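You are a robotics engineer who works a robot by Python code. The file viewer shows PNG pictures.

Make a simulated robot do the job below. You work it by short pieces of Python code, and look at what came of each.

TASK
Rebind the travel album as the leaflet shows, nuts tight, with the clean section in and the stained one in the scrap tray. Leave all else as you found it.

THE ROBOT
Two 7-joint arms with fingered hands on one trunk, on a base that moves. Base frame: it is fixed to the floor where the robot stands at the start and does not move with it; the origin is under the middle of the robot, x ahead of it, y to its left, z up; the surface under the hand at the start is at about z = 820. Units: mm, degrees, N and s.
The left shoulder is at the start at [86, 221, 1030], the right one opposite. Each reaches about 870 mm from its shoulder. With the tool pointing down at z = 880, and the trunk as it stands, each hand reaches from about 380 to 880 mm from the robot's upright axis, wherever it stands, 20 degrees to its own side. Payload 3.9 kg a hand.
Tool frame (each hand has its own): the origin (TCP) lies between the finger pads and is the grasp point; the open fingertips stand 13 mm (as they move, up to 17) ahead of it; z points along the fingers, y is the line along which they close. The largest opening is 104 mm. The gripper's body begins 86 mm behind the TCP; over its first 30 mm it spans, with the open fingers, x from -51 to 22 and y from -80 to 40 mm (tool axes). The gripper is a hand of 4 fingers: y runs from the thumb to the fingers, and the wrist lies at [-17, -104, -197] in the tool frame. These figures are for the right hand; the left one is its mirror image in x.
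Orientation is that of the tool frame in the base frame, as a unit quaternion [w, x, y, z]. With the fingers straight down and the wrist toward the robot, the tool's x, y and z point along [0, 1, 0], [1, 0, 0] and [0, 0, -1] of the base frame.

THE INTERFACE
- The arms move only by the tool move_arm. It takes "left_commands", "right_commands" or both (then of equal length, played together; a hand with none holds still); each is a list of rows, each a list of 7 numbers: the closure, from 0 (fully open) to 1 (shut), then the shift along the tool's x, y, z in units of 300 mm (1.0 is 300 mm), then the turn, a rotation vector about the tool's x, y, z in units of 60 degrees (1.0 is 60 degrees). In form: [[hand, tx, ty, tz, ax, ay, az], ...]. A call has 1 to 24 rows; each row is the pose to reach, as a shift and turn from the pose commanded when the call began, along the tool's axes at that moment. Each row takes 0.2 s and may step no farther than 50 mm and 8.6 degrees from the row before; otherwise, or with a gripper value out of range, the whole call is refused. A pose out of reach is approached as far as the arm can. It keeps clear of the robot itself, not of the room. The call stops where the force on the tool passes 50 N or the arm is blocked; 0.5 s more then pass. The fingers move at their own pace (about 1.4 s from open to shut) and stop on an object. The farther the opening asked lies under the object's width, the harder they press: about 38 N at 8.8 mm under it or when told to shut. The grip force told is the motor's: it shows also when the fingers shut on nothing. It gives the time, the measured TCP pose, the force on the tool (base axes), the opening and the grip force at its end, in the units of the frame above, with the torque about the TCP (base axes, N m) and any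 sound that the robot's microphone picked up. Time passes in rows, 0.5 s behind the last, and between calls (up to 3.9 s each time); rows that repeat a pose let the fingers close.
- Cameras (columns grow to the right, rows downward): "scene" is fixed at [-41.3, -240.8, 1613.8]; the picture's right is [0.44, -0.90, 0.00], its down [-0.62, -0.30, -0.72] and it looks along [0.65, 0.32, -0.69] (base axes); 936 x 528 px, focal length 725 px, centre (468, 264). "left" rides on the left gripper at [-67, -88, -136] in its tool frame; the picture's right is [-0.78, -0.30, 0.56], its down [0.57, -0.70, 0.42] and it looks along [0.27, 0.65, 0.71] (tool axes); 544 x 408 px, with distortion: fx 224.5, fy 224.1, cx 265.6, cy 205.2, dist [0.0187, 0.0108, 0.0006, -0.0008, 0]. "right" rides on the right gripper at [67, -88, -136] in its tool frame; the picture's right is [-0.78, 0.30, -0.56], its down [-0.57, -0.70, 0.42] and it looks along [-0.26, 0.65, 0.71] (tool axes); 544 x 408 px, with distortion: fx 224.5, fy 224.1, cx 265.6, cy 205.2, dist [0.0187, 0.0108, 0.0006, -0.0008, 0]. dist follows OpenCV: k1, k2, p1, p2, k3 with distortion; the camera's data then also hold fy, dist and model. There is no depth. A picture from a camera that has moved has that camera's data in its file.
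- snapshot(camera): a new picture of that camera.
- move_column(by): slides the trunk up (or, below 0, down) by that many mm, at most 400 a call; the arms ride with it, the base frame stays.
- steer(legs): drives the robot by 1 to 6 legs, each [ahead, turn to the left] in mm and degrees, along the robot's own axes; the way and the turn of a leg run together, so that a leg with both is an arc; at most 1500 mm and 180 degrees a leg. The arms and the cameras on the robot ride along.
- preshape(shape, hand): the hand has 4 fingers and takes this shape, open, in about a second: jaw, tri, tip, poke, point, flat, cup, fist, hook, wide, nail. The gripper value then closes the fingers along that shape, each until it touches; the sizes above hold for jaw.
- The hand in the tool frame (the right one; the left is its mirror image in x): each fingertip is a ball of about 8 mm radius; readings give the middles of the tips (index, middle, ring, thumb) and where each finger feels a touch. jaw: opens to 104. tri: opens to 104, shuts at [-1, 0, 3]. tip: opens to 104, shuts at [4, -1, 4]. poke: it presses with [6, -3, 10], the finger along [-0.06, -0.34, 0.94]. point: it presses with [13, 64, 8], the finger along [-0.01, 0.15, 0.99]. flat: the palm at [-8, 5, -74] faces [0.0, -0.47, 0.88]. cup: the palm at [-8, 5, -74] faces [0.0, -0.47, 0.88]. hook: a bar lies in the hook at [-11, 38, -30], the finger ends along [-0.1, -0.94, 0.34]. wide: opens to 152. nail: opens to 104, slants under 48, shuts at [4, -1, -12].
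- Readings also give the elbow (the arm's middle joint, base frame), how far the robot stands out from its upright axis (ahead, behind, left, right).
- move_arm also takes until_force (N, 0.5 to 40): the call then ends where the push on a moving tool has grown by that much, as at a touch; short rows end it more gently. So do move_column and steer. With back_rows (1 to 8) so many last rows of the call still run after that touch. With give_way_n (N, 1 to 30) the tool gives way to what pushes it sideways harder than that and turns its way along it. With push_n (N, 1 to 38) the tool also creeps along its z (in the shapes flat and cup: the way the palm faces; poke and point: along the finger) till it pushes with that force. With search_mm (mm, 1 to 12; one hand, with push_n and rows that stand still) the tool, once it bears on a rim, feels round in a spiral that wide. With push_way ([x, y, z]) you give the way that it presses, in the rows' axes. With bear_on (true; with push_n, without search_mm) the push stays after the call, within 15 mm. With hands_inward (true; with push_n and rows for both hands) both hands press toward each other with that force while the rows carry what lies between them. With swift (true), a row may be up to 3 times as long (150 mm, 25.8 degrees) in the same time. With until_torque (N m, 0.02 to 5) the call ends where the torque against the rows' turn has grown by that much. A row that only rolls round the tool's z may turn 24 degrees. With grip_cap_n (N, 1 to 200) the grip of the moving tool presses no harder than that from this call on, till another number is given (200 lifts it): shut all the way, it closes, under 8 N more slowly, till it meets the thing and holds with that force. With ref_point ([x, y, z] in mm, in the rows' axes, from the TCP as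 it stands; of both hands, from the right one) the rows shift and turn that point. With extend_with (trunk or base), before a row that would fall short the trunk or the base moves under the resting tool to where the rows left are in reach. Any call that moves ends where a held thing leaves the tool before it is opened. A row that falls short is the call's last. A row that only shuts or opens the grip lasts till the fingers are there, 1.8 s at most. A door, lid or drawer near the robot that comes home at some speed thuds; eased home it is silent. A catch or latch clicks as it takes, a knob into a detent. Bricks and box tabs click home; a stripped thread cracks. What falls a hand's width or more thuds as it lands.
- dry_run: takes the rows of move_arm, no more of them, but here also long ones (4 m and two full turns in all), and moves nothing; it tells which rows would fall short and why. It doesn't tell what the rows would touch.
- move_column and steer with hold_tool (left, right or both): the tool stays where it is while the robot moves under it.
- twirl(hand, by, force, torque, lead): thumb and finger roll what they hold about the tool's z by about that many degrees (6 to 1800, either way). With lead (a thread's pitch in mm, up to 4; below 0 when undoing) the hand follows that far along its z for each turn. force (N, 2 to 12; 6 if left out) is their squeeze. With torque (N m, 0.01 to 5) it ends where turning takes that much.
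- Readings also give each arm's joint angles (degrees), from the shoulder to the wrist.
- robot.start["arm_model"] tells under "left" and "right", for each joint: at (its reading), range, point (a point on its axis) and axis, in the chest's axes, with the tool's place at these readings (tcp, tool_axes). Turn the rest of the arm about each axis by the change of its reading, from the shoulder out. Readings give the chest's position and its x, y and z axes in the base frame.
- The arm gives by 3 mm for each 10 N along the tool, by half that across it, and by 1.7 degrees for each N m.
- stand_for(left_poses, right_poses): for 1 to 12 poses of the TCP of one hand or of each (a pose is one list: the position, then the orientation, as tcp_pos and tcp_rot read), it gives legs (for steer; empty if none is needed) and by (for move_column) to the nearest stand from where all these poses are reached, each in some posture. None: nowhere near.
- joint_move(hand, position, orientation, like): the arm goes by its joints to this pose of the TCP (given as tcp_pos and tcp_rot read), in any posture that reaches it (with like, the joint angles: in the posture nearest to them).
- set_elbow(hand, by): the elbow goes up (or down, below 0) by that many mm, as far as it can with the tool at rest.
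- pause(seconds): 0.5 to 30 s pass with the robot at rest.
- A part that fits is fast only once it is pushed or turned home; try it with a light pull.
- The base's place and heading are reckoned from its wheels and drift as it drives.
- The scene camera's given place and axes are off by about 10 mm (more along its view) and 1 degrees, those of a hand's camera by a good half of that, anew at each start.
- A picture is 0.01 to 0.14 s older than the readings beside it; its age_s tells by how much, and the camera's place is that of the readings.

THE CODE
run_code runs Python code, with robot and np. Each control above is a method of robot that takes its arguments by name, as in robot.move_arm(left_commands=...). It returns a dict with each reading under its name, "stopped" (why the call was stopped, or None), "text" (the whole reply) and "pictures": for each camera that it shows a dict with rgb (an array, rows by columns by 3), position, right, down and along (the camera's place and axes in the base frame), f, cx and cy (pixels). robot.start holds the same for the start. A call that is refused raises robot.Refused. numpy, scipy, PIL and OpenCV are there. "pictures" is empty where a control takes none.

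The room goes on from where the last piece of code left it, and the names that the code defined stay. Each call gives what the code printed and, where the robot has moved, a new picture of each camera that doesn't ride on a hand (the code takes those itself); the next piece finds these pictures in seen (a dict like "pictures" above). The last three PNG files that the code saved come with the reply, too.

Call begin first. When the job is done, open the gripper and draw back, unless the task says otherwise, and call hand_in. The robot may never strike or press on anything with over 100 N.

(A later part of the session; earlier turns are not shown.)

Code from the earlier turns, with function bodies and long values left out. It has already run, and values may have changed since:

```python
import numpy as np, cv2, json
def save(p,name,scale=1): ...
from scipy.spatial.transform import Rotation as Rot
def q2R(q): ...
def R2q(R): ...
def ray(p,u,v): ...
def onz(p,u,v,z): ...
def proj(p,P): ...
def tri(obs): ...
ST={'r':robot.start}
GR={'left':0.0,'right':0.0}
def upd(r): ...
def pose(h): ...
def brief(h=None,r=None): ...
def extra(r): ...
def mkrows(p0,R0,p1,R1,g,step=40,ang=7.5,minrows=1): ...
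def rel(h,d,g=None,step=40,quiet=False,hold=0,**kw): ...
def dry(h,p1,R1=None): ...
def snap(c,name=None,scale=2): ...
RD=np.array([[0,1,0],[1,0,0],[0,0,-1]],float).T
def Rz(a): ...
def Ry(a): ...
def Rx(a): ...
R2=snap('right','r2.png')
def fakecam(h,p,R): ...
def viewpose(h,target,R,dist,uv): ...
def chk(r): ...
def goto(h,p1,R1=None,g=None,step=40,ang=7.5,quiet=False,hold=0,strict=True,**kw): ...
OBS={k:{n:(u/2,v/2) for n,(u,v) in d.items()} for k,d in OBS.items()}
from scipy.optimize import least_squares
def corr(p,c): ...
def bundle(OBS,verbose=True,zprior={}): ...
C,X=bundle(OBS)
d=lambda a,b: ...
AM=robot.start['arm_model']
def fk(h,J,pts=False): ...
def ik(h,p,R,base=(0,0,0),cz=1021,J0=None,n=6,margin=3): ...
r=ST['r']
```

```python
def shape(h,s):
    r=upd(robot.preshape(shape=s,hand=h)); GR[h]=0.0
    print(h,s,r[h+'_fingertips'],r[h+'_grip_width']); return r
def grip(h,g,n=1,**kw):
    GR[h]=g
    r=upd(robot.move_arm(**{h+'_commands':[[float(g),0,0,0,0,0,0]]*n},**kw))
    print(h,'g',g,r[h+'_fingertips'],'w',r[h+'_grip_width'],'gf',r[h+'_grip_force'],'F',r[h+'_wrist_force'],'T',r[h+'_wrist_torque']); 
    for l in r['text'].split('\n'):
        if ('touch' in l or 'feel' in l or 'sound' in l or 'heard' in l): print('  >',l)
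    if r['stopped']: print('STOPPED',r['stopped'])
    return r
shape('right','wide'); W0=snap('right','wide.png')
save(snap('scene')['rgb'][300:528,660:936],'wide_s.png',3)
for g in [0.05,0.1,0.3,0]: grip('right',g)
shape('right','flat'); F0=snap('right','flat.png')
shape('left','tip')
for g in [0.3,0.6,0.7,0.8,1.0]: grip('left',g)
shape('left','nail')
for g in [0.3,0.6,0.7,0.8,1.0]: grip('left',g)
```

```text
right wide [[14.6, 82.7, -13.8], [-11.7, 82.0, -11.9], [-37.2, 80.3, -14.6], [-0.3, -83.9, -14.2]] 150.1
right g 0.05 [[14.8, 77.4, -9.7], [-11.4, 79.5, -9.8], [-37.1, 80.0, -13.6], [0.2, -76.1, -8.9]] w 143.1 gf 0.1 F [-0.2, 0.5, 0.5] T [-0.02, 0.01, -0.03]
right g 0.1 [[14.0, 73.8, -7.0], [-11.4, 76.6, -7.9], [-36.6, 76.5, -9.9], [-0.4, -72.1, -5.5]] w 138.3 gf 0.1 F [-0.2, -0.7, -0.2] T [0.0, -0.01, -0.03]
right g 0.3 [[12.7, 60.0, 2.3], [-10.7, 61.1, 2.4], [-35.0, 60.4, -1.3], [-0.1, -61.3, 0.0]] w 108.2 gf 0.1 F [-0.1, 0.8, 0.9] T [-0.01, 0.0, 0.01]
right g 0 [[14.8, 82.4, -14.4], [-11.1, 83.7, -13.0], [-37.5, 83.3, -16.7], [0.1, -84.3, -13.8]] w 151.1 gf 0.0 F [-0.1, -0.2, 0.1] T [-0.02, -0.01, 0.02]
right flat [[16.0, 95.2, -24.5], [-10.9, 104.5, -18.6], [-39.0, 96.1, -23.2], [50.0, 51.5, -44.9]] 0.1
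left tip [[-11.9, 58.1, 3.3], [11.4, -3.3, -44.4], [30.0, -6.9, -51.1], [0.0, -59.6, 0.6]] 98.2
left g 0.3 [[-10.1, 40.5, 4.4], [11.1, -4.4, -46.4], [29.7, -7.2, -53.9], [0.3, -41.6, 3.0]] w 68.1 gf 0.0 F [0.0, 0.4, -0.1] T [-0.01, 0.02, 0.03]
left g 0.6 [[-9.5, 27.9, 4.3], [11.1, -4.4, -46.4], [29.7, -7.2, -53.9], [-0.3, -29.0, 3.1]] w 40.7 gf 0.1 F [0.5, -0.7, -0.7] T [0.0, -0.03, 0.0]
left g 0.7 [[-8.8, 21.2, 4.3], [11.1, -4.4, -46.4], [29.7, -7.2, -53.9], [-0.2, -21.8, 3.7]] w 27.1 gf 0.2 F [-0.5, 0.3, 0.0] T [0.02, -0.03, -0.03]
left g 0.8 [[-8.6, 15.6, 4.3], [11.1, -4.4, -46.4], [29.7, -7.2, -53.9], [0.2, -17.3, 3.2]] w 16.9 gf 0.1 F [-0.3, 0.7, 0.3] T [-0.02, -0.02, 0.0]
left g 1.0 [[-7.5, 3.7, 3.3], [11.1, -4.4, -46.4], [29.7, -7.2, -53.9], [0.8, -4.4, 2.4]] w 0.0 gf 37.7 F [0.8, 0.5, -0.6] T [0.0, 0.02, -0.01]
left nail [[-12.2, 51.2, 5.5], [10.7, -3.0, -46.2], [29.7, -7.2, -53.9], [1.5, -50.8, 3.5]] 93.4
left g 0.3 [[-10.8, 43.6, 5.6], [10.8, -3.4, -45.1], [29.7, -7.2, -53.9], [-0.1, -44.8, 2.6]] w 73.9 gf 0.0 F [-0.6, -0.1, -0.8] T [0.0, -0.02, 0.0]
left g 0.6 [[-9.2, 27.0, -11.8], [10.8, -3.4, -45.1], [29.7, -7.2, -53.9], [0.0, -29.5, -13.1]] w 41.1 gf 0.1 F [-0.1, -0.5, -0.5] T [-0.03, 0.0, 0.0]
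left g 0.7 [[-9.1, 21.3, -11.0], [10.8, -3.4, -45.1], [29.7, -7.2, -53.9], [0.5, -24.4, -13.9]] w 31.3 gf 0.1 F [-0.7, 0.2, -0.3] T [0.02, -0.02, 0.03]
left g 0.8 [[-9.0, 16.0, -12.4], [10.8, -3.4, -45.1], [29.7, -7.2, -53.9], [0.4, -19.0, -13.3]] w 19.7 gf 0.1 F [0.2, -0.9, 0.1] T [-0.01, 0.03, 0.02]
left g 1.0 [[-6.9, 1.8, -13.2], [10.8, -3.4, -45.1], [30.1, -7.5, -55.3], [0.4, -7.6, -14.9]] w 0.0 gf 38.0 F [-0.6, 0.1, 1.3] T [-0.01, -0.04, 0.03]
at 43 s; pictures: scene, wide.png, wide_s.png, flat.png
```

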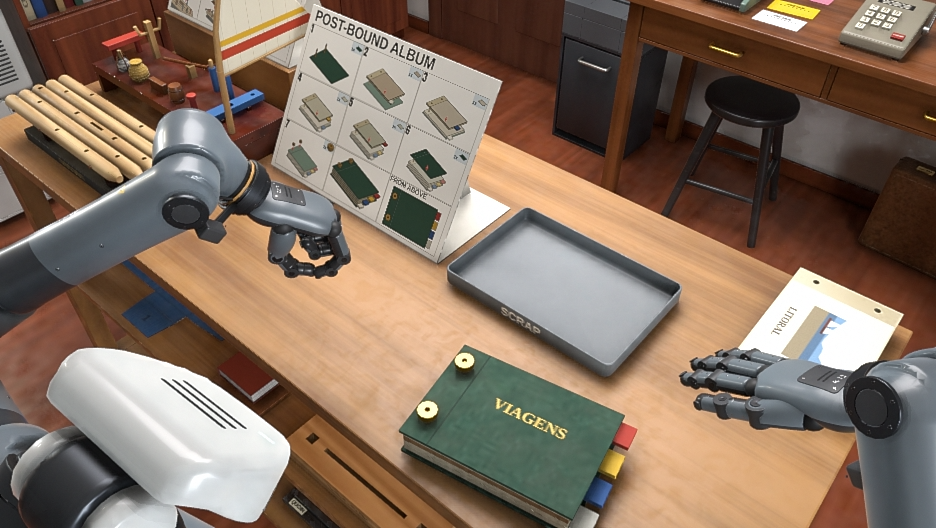

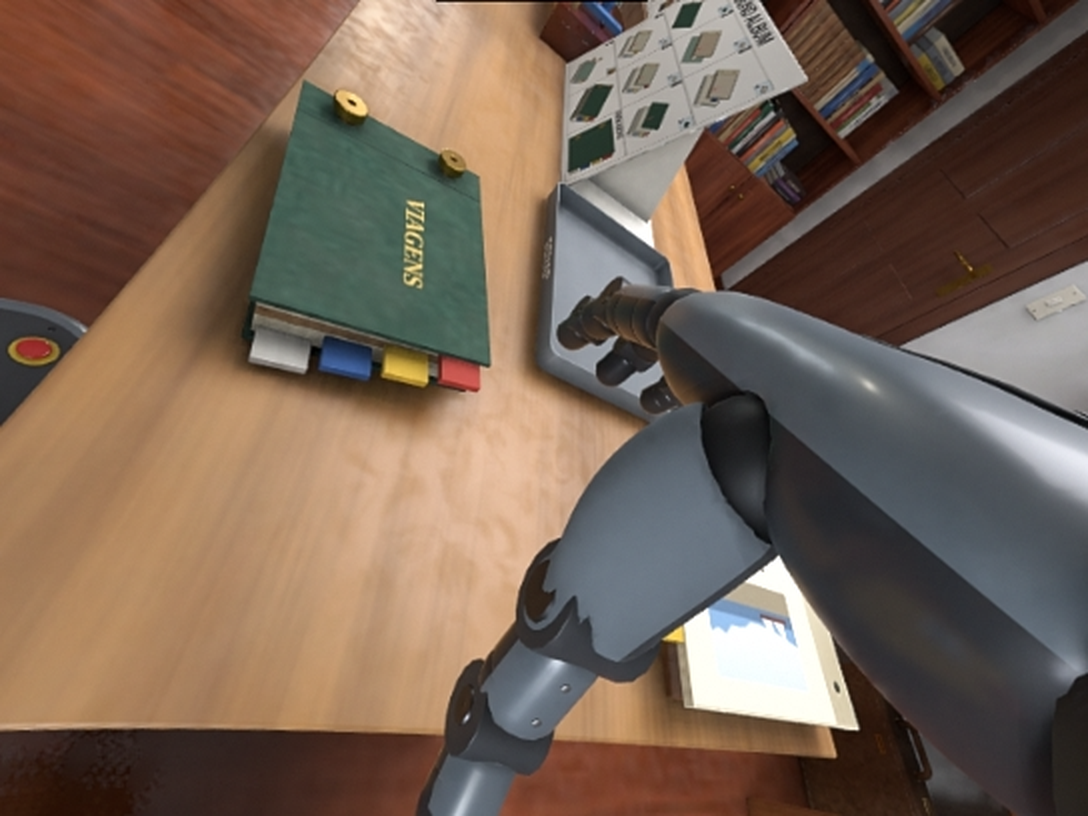

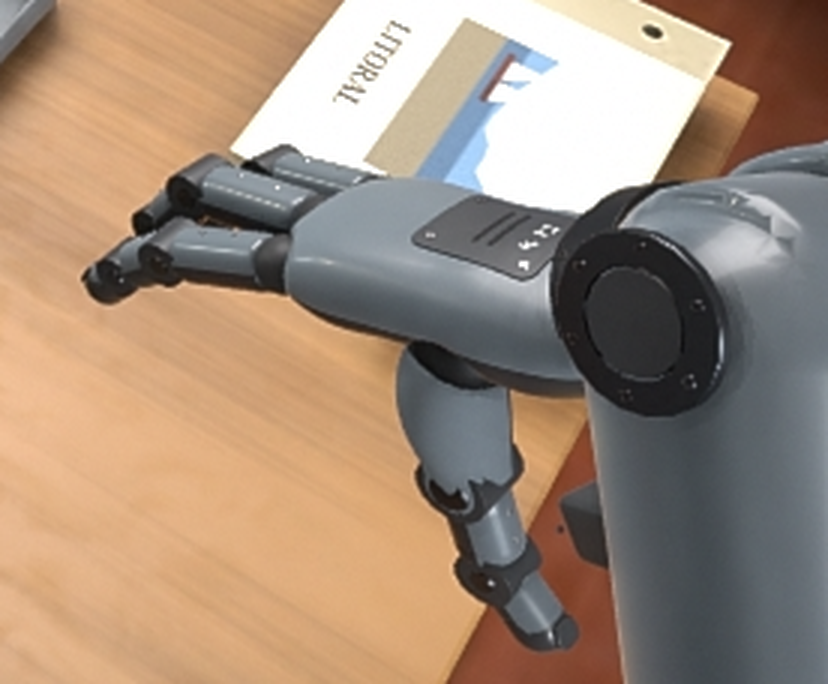

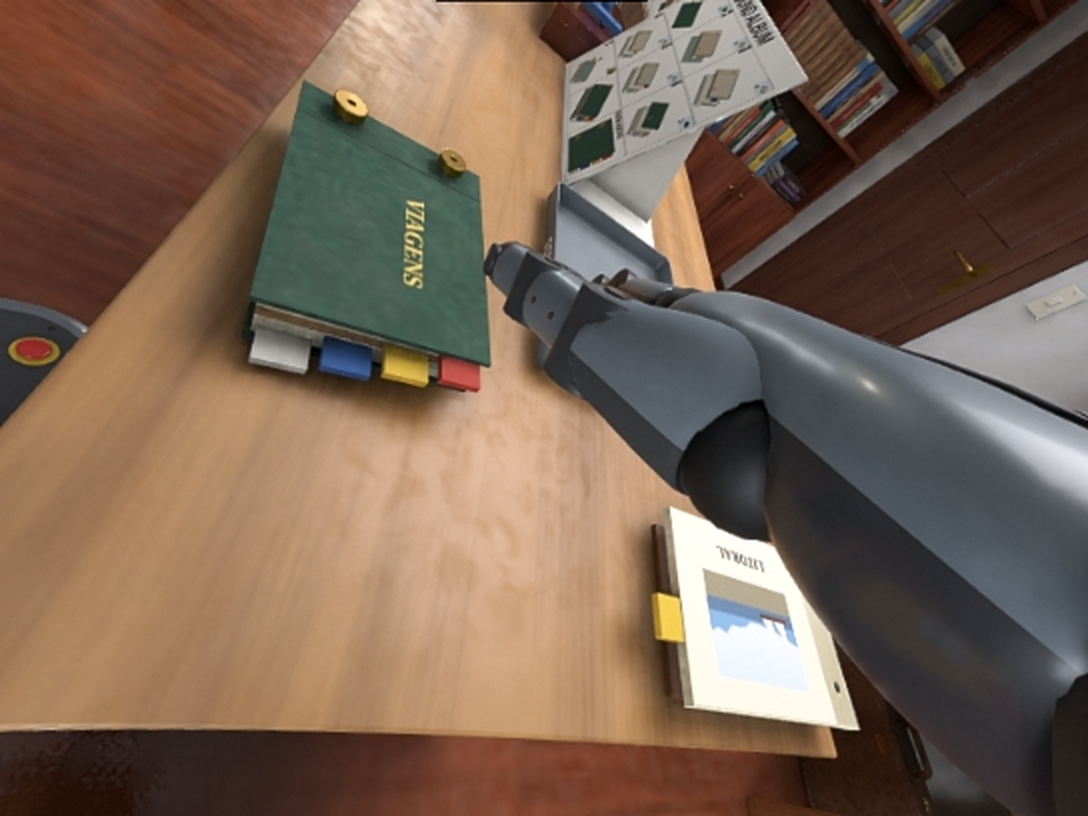

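```python
shape('left','tip'); shape('right','jaw')
for cz in [1021,1150,1280]:
    print('cz',cz)
    for n in ['N1','N2']:
        for yaw in [0,-30,-60,-90]:
            print(n,yaw,ik('left',X[n],Rz(yaw)@RD,cz=cz,n=2))
```

```text
left tip [[-12.1, 54.1, 5.0], [10.8, -3.4, -45.1], [30.3, -6.9, -53.8], [1.7, -56.2, 1.8]] 92.9
right jaw [[11.7, 60.5, 1.8], [-11.0, 61.7, 4.6], [-36.5, 67.0, -2.6], [10.3, -52.7, 2.6]] 97.0
cz 1021
N1 0 (np.float64(0.0), array([ 83.,  59., -75., 131.,  56., -85.,  93.]))
N1 -30 (np.float64(0.0), array([ 60.,  57., -52., 130.,  56., -78.,  52.]))
N1 -60 (np.float64(0.0), array([ 59.,  59., -47., 124.,  78., -67.,  14.]))
N1 -90 (np.float64(0.0), array([ 61.,  52., -42., 112.,  99., -75., -24.]))
N2 0 (np.float64(14.8), array([  59.,   45.,  -53.,  141.,   47., -112.,   89.]))
N2 -30 (np.float64(8.6), array([  33.,   24.,  -33.,  141.,   32., -112.,   37.]))
N2 -60 (np.float64(0.0), array([ 36.,  41., -27., 141.,  63., -92.,  17.]))
N2 -90 (np.float64(0.0), array([ 52.,  60., -37., 132.,  98., -73., -13.]))
cz 1150
N1 0 (np.float64(0.0), array([ 51.,  45., -68., 124.,  27., -88.,  84.]))
N1 -30 (np.float64(0.0), array([ 41.,  48., -56., 125.,  35., -71.,  48.]))
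N1 -60 (np.float64(0.0), array([ 40.,  48., -48., 120.,  59., -65.,   8.]))
N1 -90 (np.float64(0.0), array([ 50.,  49., -50., 110.,  88., -66., -30.]))
N2 0 (np.float64(0.0), array([  26.,   34.,  -59.,  136.,    5., -104.,   72.]))
N2 -30 (np.float64(0.0), array([ 16.,  33., -45., 139.,  16., -88.,  36.]))
N2 -60 (np.float64(0.0), array([ 22.,  46., -41., 137.,  47., -74.,  10.]))
N2 -90 (np.float64(0.0), array([ 35.,  53., -43., 130.,  78., -69., -21.]))
cz 1280
N1 0 (np.float64(0.0), array([ 28.,  31., -62., 107.,   3., -78.,  73.]))
N1 -30 (np.float64(0.0), array([ 26.,  38., -58., 110.,  18., -60.,  41.]))
N1 -60 (np.float64(0.0), array([ 29.,  39., -52., 108.,  47., -55.,  -1.]))
N1 -90 (np.float64(0.0), array([ 34.,  35., -47.,  98.,  73., -66., -43.]))
N2 0 (np.float64(0.0), array([  5.,  25., -57., 119., -15., -82.,  63.]))
N2 -30 (np.float64(0.0), array([  4.,  32., -51., 124.,   4., -67.,  32.]))
N2 -60 (np.float64(0.0), array([ 14.,  43., -51., 124.,  35., -58.,   3.]))
N2 -90 (np.float64(0.0), array([ 22.,  43., -48., 117.,  65., -64., -34.]))
at 45 s; pictures: scene
```

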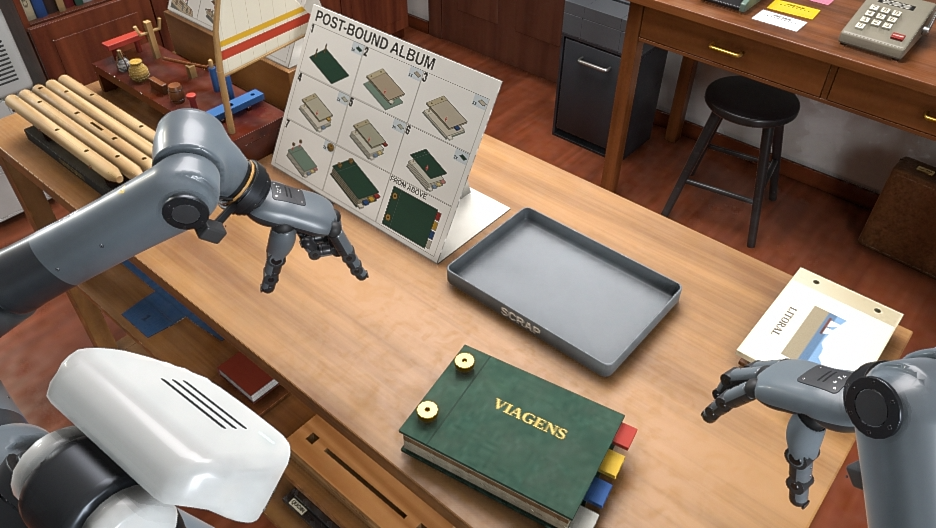

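```python
r=upd(robot.move_column(by=160)); brief(); print(r['chest position'])
goto('right',[470,-330,1020],Rz(60)@RD)
RN=Rz(-60)@RD
off=np.array([-4.5,0,0])
def nutpose(P,z,R=RN): 
    p=np.array([P[0],P[1],z])-R@off; return p
goto('left',nutpose(X['N1'],960),RN,g=0.5)
goto('left',nutpose(X['N1'],905),RN,g=0.5)
print(ST['r']['left_fingertips'])
L5=snap('left','l5.png')
```

```text
left pos [480.9, 220.2, 1139.1] rot [-0.002, 0.924, 0.383, 0.0] F [-0.6, -0.3, -0.5] T [-0.02, 0.05, -0.01] w 102.0 gf 0.1 J [31.0, 81.1, 0.1, 129.4, 99.5, -79.7, 9.0]
right pos [468.2, -329.0, 1138.9] rot [-0.001, 0.261, 0.965, 0.003] F [1.3, 0.5, 0.4] T [0.0, 0.0, 0.0] w 100.0 gf 0.1 J [20.8, 69.9, 19.5, 115.7, 106.0, -99.2, -20.0]
[0.2, -0.1, 1181.7]
right pos [472.8, -331.9, 1021.4] rot [0.003, 0.257, 0.966, -0.001] F [-0.3, 1.0, 0.3] T [-0.04, -0.02, 0.0] w 100.0 gf 0.1 J [6.4, 62.0, 16.5, 120.4, 94.6, -90.7, -29.1]
  > right joints allow a turn about the tool's z of: [170.0, -160.0]
left pos [516.1, 28.7, 960.4] rot [0.0, 0.966, 0.258, -0.002] F [0.7, -0.5, 0.1] T [0.01, 0.0, -0.01] w 50.8 gf 0.1 J [45.2, 50.9, -44.7, 122.3, 65.5, -68.0, 9.7]
  > left joints allow a turn about the tool's z of: [190.0, -140.0]
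left pos [517.1, 29.4, 902.7] rot [-0.001, 0.966, 0.258, 0.001] F [-0.3, 0.9, 0.5] T [-0.03, 0.0, 0.01] w 52.0 gf 0.2 J [40.6, 49.2, -49.0, 119.5, 59.2, -62.7, 7.5]
  > left joints allow a turn about the tool's z of: [190.0, -90.0]
[[-10.4, 32.6, 4.1], [10.8, -3.3, -44.3], [30.3, -6.9, -53.8], [-0.1, -34.5, 2.8]]
at 52 s; pictures: scene, l5.png
```

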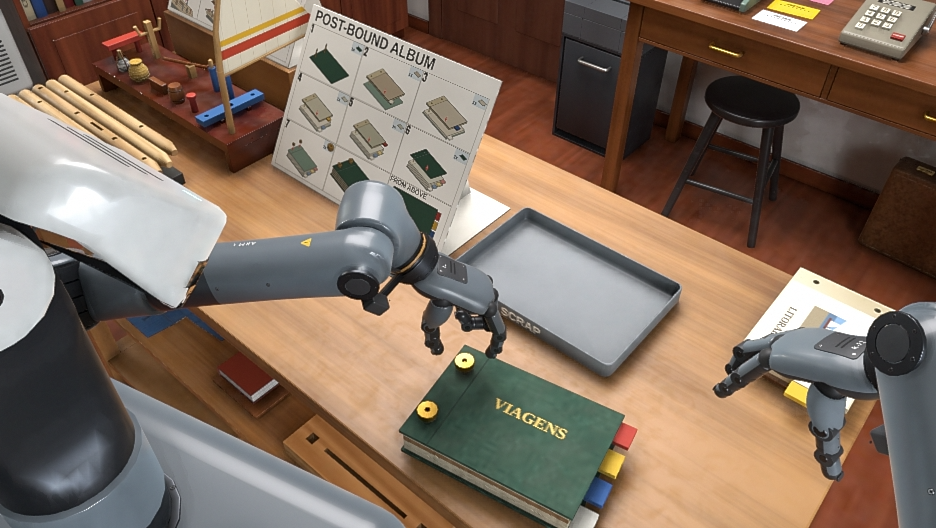

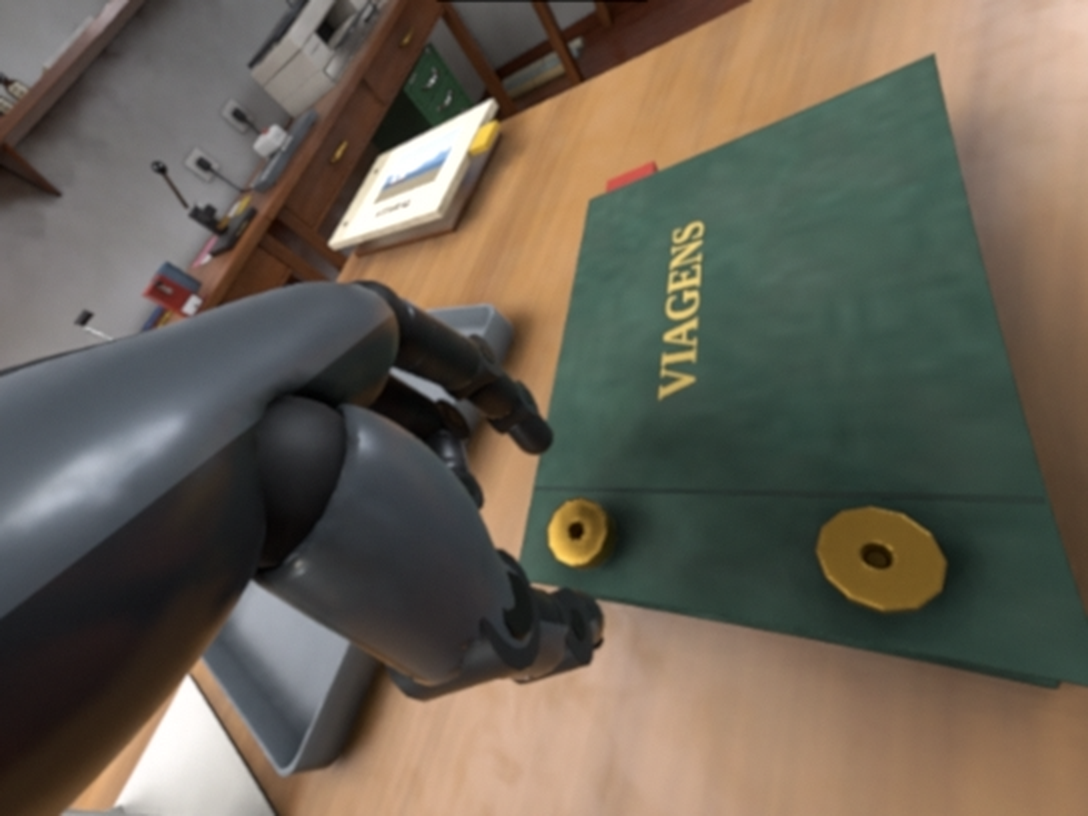

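```python
CI={'right':0,'left':1,'scene':2}
def cal(p,c): return corr(p,C[CI[c]])
def tips(h):
    p,R=pose(h); return np.array(ST['r'][h+'_fingertips'])@R.T+p
def overlay(p,c,pts,name,scale=2,crop=None,rad=None):
    q=cal(p,c); im=cv2.resize(p['rgb'],None,fx=scale,fy=scale,interpolation=cv2.INTER_CUBIC).copy()
    for i,P in enumerate(pts):
        u,v=proj(q,P)[0]*scale
        cv2.drawMarker(im,(int(u),int(v)),(255,0,0),cv2.MARKER_CROSS,8,1)
        if rad is not None and rad[i]:
            rr=rad[i]*q['f']/np.dot(np.array(P)-q['position'],q['along'])*scale
            cv2.circle(im,(int(u),int(v)),int(rr),(0,255,0),1)
    if crop: im=im[crop[1]*scale:crop[3]*scale,crop[0]*scale:crop[2]*scale]
    save(im,name)
T=tips('left')
overlay(L5,'left',[T[0],T[3],X['N1'],X['N2'],X['A'],X['C'],X['D']],'o.png',4,(200,150,490,360),[8,8,0,0,0,0,0])
S2=snap('scene')
overlay(S2,'scene',[T[0],T[3],X['N1'],X['N2'],X['A']],'o2.png',6,(390,290,540,430),[8,8,0,0,0])
```

```text
at 52 s; pictures: o.png, o2.png
```

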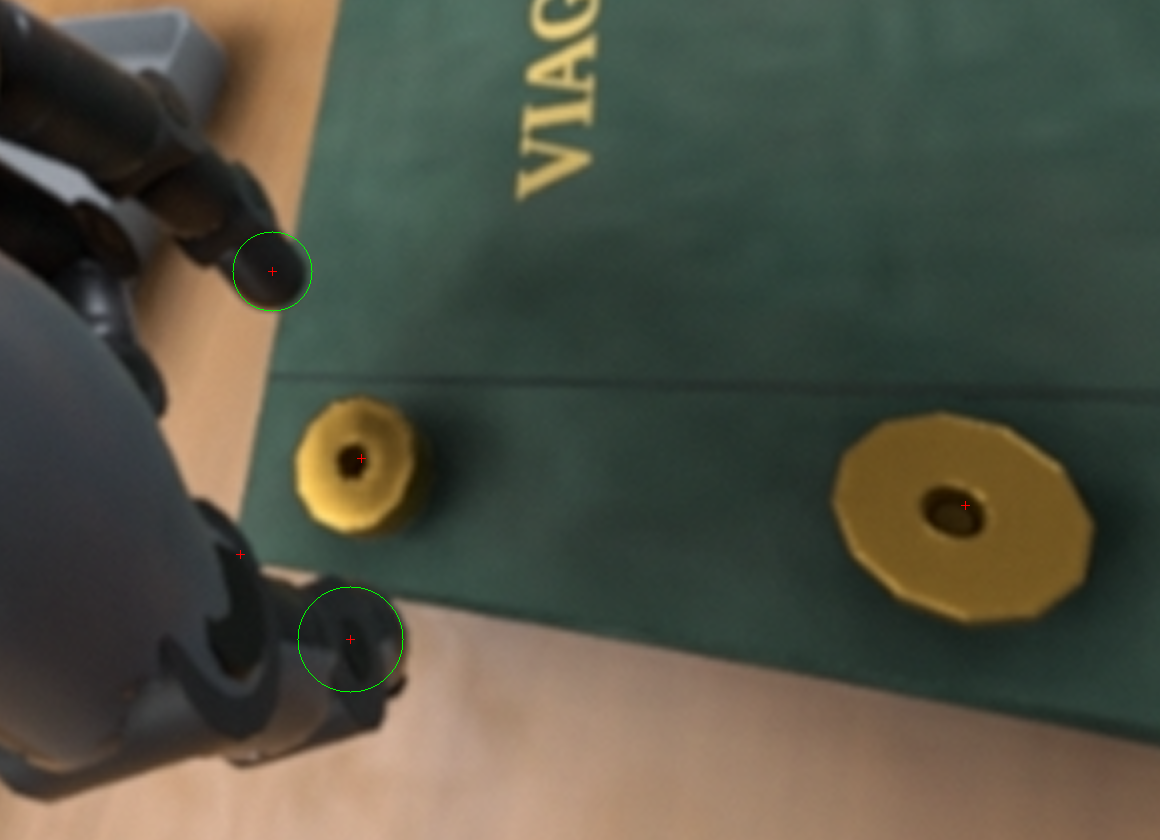

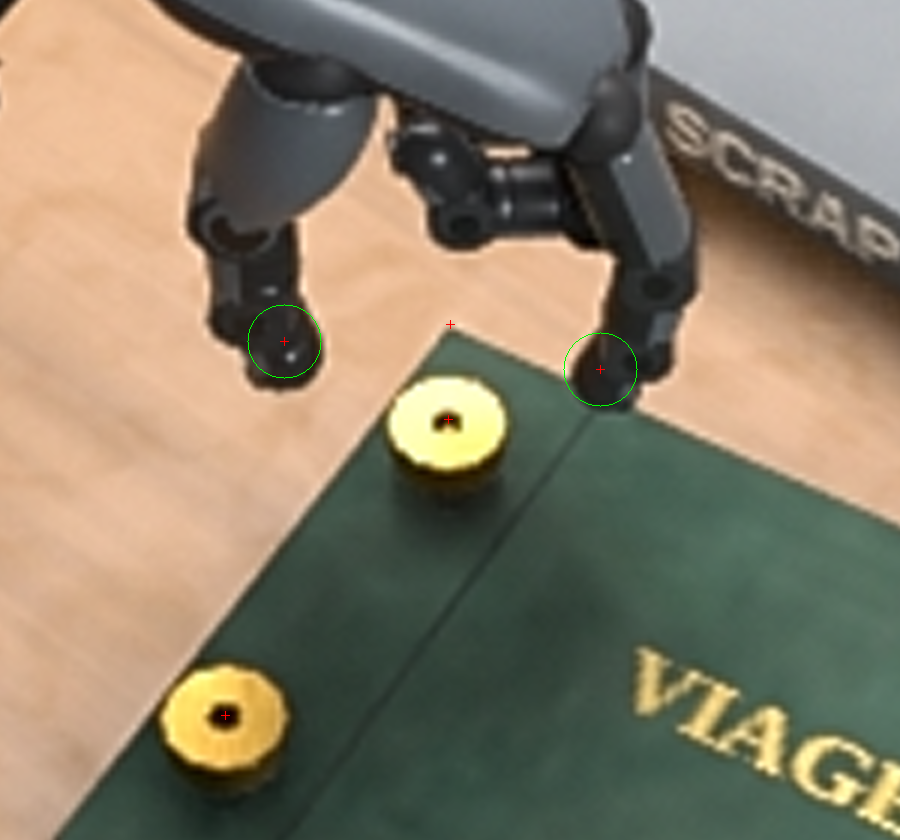

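```python
CMD={h:pose(h) for h in ['left','right']}
def resync(h=None):
    for hh in ([h] if h else ['left','right']): CMD[hh]=pose(hh)
def blend(h,k=0.3):
    p,R=CMD[h]; q,Q=pose(h)
    if np.linalg.norm(p-q)>6 : CMD[h]=(q,Q); return
    CMD[h]=(p+k*(q-p),R@Rot.from_rotvec(k*Rot.from_matrix(R.T@Q).as_rotvec()).as_matrix())
def extra(r):
    for l in r['text'].split('\n'):
        k=l.split(':')[0]
        if k in ('t','trunk travel left (down, up)','robot x, y, heading','stands out','chest position','chest axes'): continue
        if any(k==h+'_'+s for h in('left','right') for s in('tcp_pos','tcp_rot','wrist_force','wrist_torque','grip_width','grip_force','shape','fingertips','joint angles','elbow')): continue
        if 'joints allow a turn' in l: continue
        print('  >',l)
def go(h,p1=None,R1=None,g=None,d=None,step=40,ang=7.5,quiet=False,hold=0,free=True,minrows=1,**kw):
    if g is None: g=GR[h]
    GR[h]=g
    if p1 is None: p1=CMD[h][0]
    p1=np.array(p1,float)+(0 if d is None else np.array(d,float))
    if R1 is None: R1=CMD[h][1]
    for it in range(10):
        p0,R0=CMD[h]
        rows=mkrows(p0,R0,p1,R1,g,step,ang,minrows)
        last=len(rows)+hold<=24
        rows=rows+[rows[-1]]*hold if last else rows[:min(24,len(rows)-1)]
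        r=upd(robot.move_arm(**{h+'_commands':rows},**kw))
        if chk(r) or 'push_n' in kw or 'give_way_n' in kw: resync(h); break
        w=np.array(rows[-1][1:])
        CMD[h]=(p0+R0@w[:3]*300,R0@Rot.from_rotvec(w[3:]*60,degrees=True).as_matrix())
        if free: blend(h)
        if last: break
    if not quiet or chk(r): brief(h); extra(r)
    if 'out of reach' in r['text'] or (r['stopped'] and 'until_force' not in kw and 'until_torque' not in kw): raise RuntimeError('move fell short')
    return r
go('left',nutpose(X['N1'],885),RN,g=0.55)
r=go('left',nutpose(X['N1'],868),RN,step=2,until_force=2.0)
print(tips('left'))
```

```text
left pos [518.8, 29.2, 885.3] rot [-0.001, 0.966, 0.258, 0.001] F [-0.4, -0.1, 0.3] T [-0.01, 0.0, -0.02] w 47.4 gf 0.0 J [39.5, 48.4, -50.3, 118.1, 57.5, -61.0, 6.7]
left pos [518.8, 28.1, 878.8] rot [0.0, 0.966, 0.258, 0.001] F [-0.1, -0.4, 0.9] T [-0.02, 0.0, 0.01] w 46.2 gf 0.1 J [38.9, 48.1, -50.8, 117.5, 56.9, -60.2, 6.4]
STOPPED: stopped in row 6 (left hand): the force on the tool changed by as much as was asked; the commanded pose now lies on the row's line, as far along as the tool got
  > left_touch: [[-14.2, 31.1, 12.7], -, -, -]
  > stopped in row 6 (left hand): the force on the tool changed by as much as was asked; the commanded pose now lies on the row's line, as far along as the tool got
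[[526.5  -2.2 875.6]
 [526.7  37.1 924.9]
 [541.5  49.2 932.7]
 [502.6  56.9 875.7]]
at 54 s; pictures: scene
```

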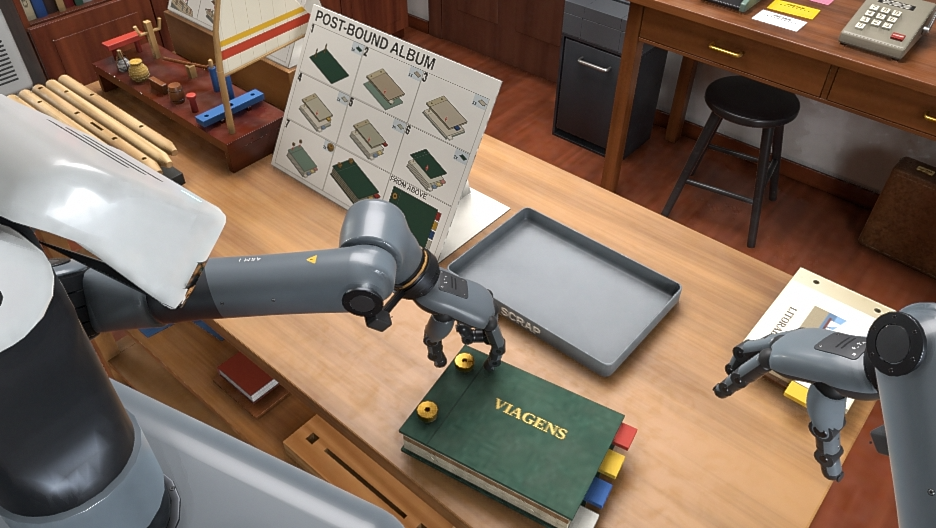

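```python
def touches(h):
    out=[]
    for l in ST['r']['text'].split('\n'):
        if l.startswith(h+'_touch'):
            s=l.split(':',1)[1].replace('-,','None,').replace('-]','None]'); p,R=pose(h)
            for t in eval(s): out.append(None if t is None else R@np.array(t)+p)
    return out
go('left',d=[0,0,25],quiet=True)
# index over nut top
it=np.array(ST['r']['left_fingertips'][0]); 
p=np.array([X['N1'][0]-5,X['N1'][1],0])-RN@np.array([it[0],it[1],0]); p[2]=903
go('left',p,RN,quiet=True)
r=go('left',[p[0],p[1],884],RN,step=1.5,until_force=2.0); print(touches('left'))
go('left',d=[0,0,20],quiet=True)
go('left',[530,150,910],RN,quiet=True)
go('left',[530,150,848],RN,quiet=True)
r=go('left',[530,150,825],RN,step=1.5,until_force=2.0); print(touches('left'))
go('left',d=[0,0,80],quiet=True)
```

```text
left pos [501.3, 59.4, 891.8] rot [0.001, 0.966, 0.258, -0.002] F [0.3, 0.3, 0.0] T [-0.03, 0.0, 0.0] w 47.0 gf 0.0 J [35.3, 54.6, -46.6, 123.5, 60.8, -60.5, 5.2]
STOPPED: stopped in row 10 (left hand): the force on the tool changed by as much as was asked; the commanded pose now lies on the row's line, as far along as the tool got
  > left_touch: [[-14.0, 31.2, 13.1], -, -, -]
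  > stopped in row 10 (left hand): the force on the tool changed by as much as was asked; the commanded pose now lies on the row's line, as far along as the tool got
[array([504.7,  25.3, 878.8]), None, None, None]
left pos [530.5, 150.2, 833.0] rot [0.002, 0.965, 0.262, -0.001] F [0.0, 0.2, 0.6] T [0.04, 0.03, -0.02] w 47.0 gf 0.1 J [27.8, 60.1, -42.6, 114.3, 69.8, -52.6, -12.8]
STOPPED: stopped in row 12 (left hand): the force on the tool changed by as much as was asked; the commanded pose now lies on the row's line, as far along as the tool got
  > left_touch: [-, -, -, [-4.4, -36.9, 12.5]]
  > stopped in row 12 (left hand): the force on the tool changed by as much as was asked; the commanded pose now lies on the row's line, as far along as the tool got
[None, None, None, array([508. , 179.8, 820.4])]
at 65 s; pictures: scene
```

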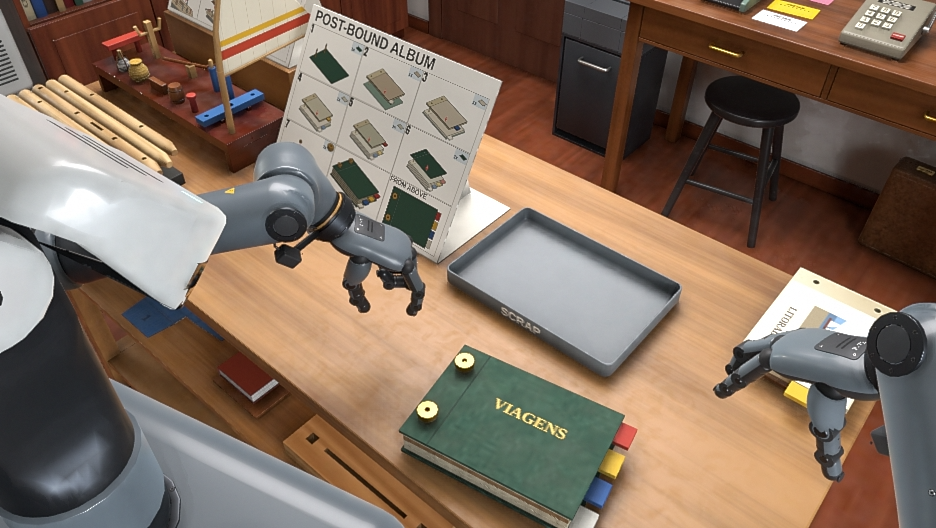

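```python
OBS['L5']={k:(u/2,v/2) for k,(u,v) in dict(C=(589,199),D=(934,54),N1=(576,530),N2=(877,555)).items()}
ZP={n:(865.2,0.3) for n in 'ABCD'}; ZP.update(N1=(878.8,0.3),N2=(878.8,0.3),LB=(821,0.7))
C,X=bundle(OBS,zprior=ZP)
with np.printoptions(precision=2): print(C)
for n in X: print(n,X[n])
d=lambda a,b:np.linalg.norm(X[a]-X[b])
print(d('A','B'),d('C','D'),d('A','C'),d('B','D'),d('N1','N2'),d('H1','H2'),d('E1','E2'),d('E3','E4'),d('E1','E4'),d('E2','E3'))
p,R=R2['tcp']; T2=np.array([[12.1,58.9,2.9],[-10.7,59.7,3.7],[0.1,-60.3,1.3]])@R.T+p
overlay(R2,'right',list(T2),'o.png',4,(190,150,350,390),[8,8,8])
overlay(L5,'left',[T[0],T[3],X['N1'],X['N2'],X['A'],X['C'],X['D']],'o2.png',4,(200,150,490,360),[8,8,0,0,0,0,0])
```

```text
R2 {'A': (0.1, 0.3), 'B': (-0.7, -0.2), 'C': (-0.0, 0.4), 'D': (-0.5, -0.0), 'N1': (0.6, 0.0), 'N2': (0.6, 0.6), 'LT': (0.4, -0.1), 'E2': (-0.0, 0.1), 'H2': (-0.1, -0.7)}
R3 {'A': (-0.5, -0.1), 'D': (-0.4, 0.1), 'N1': (0.9, -0.3), 'N2': (0.4, 0.2)}
R4 {'B': (-0.5, 0.1), 'D': (2.5, -1.0), 'C': (-0.2, 1.0), 'A': (-0.9, -0.2)}
R5 {'A': (0.3, -0.1), 'B': (0.0, 0.0), 'N1': (-0.1, 0.1), 'N2': (0.0, 0.2), 'LT': (-0.2, -0.3)}
R6 {'A': (-0.4, -0.0), 'B': (-0.4, 0.0), 'C': (0.0, -0.7), 'N1': (-0.2, -0.1), 'N2': (0.2, 0.2), 'LB': (0.6, 0.4)}
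R7 {'A': (0.1, 0.3), 'N1': (0.5, -0.1), 'N2': (-0.3, -0.1), 'LB': (-0.3, -0.2)}
R1 {'E1': (0.3, 0.1), 'E2': (0.4, -0.5), 'E3': (0.0, 0.0), 'E4': (-0.0, -0.0), 'H1': (-0.6, 0.6), 'H2': (0.0, 0.2)}
R0 {'C': (-0.0, 0.1), 'E1': (0.5, 0.4), 'E4': (-0.1, -0.0)}
L2 {'A': (-0.1, 0.2), 'B': (-0.9, -0.2), 'C': (0.2, 0.2), 'D': (0.3, 0.2), 'N1': (0.2, -0.3), 'N2': (-0.0, 0.1)}
L3 {'A': (-0.6, 0.0), 'B': (0.1, 0.2), 'C': (-0.3, -0.3), 'N1': (0.3, -0.2), 'N2': (0.0, 0.1)}
L4 {'A': (-0.3, 0.2), 'B': (-0.6, -1.4), 'C': (0.3, -0.3), 'D': (-0.2, -0.2), 'N1': (0.2, 1.9), 'N2': (0.2, 0.3), 'LB': (0.1, 0.0)}
L0 {'A': (-0.0, -0.1), 'N1': (-0.1, 0.4), 'LT': (0.6, -0.1), 'LB': (-0.4, -0.2)}
L1 {'LT': (-0.3, 0.1), 'A': (0.5, -0.1)}
S1 {'A': (0.3, -0.2), 'B': (-0.7, -0.4), 'C': (-1.1, 0.1), 'D': (0.5, 0.3), 'N1': (0.3, -0.1), 'N2': (0.3, 0.2), 'LT': (0.1, 0.0), 'LB': (-0.1, 0.3), 'E1': (-0.6, -0.1), 'E2': (-0.2, 0.3), 'E3': (-0.0, -0.0), 'E4': (0.1, 0.0), 'H1': (0.2, -0.6), 'H2': (0.5, 0.0)}
L5 {'C': (-0.0, -0.3), 'D': (-0.2, 0.1), 'N1': (0.3, 0.1), 'N2': (0.3, 0.0)}
[[ 3.51 -1.26  6.74  0.23  0.08  0.45]
 [-4.25 -3.6  17.86  0.22  0.35 -0.28]
 [ 9.44 -7.87  4.27  0.63 -0.01 -0.3 ]]
A [550.3  44.  865.2]
B [391.3  55.3 864.1]
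C [ 535.  -184.6  865.4]
D [ 376.  -174.5  864.7]
E1 [ 926.8 -346.6  856.2]
E2 [ 897.9 -492.7  849.7]
E3 [ 674.5 -434.4  859.5]
E4 [ 715.8 -290.   855.1]
H1 [ 910.1 -370.   850. ]
H2 [ 884.8 -457.8  853.5]
LB [900.3 130.4 820.9]
LT [ 865.5  140.2 1082.9]
N1 [515.1  26.8 878.9]
N2 [424.9  32.7 879.3]
159.4217363414291 159.27771470594885 229.12618338559895 230.28815236204963 90.43238968294662 91.41272142701479 149.10736599614373 150.29144754412405 218.48298234514164 231.11815974389992
at 65 s; pictures: o.png, o2.png
```

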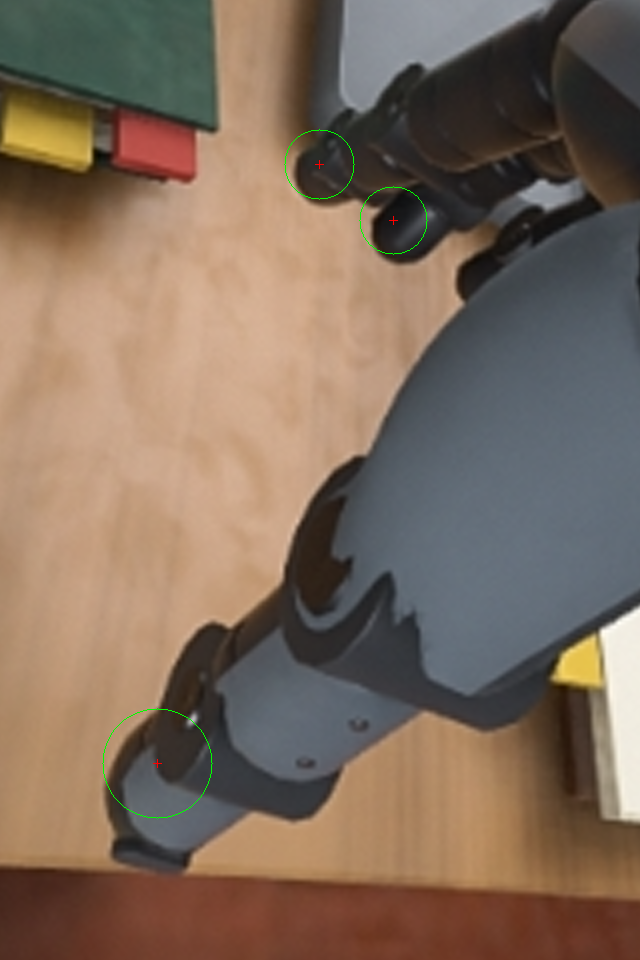

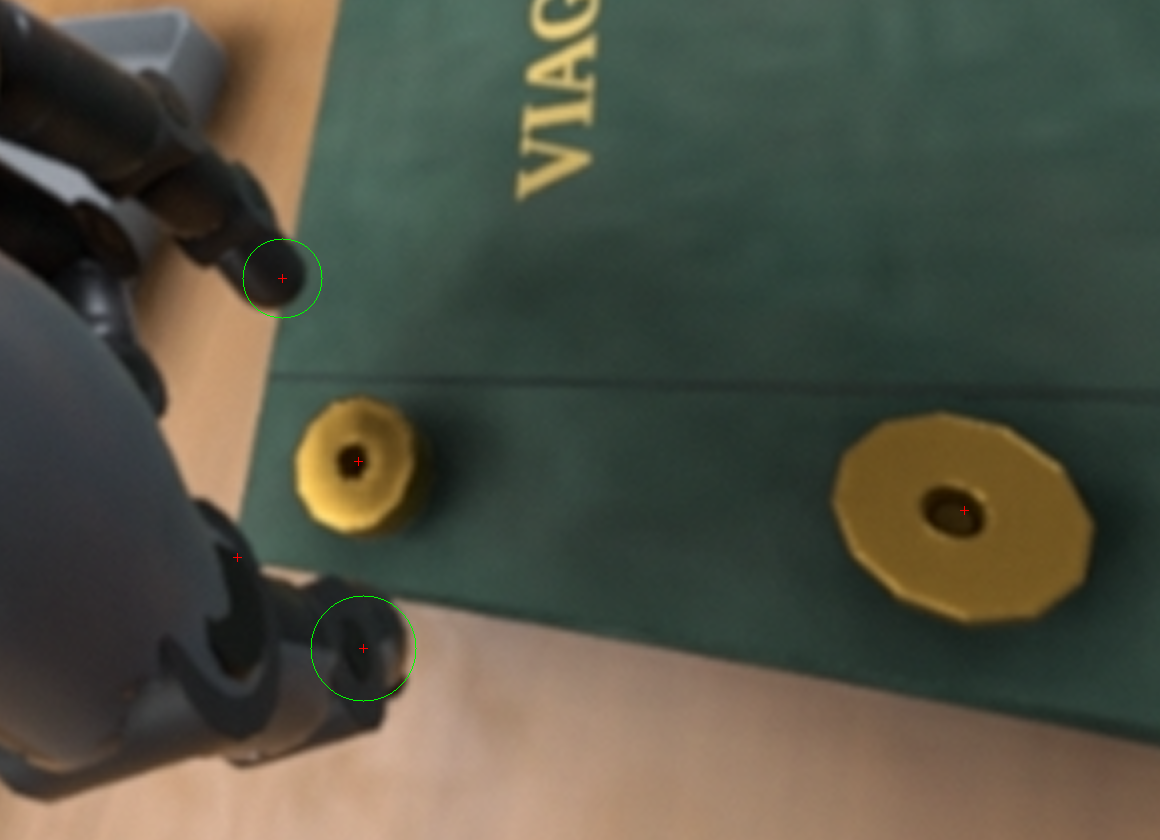

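```python
go('left',nutpose(X['N1'],905),RN,quiet=True,g=0.55)
go('left',nutpose(X['N1'],880.5),RN,step=8)
r=grip('left',1.0,n=3,grip_cap_n=4)
print(tips('left'),touches('left'))
r=upd(robot.pause(seconds=1)); brief('left')
p=snap('left'); save(p['rgb'][150:360,200:490],'o.png',4)
save(snap('scene')['rgb'][290:430,390:540],'o2.png',6)
```

```text
left pos [517.2, 29.4, 880.2] rot [-0.002, 0.967, 0.256, -0.002] F [0.5, -0.4, -0.2] T [0.0, 0.04, 0.0] w 47.5 gf 0.1 J [38.8, 47.8, -50.1, 117.6, 57.3, -61.3, 6.0]
left g 1.0 [[-7.6, 15.7, 4.8], [11.5, -3.2, -52.1], [29.8, -7.2, -60.0], [0.3, -20.1, 2.2]] w 19.4 gf 4.0 F [0.2, -1.9, 0.5] T [-0.01, 0.02, 0.0]
  > left_touch: [[-7.7, 10.2, 5.1], -, -, [-0.9, -12.0, 1.5]]
[[519.2  11.5 875.2]
 [526.7  37.1 932.2]
 [540.6  49.6 940.1]
 [508.4  46.5 878. ]] [array([516.4,  16.3, 874.9]), None, None, array([511.4,  38.9, 878.7])]
left pos [518.1, 29.0, 880.1] rot [-0.003, 0.967, 0.256, -0.001] F [1.0, -2.0, -0.4] T [-0.03, -0.04, 0.03] w 19.5 gf 3.6 J [38.8, 47.7, -50.1, 117.5, 57.2, -61.3, 6.0]
at 71 s; pictures: scene, o.png, o2.png
```

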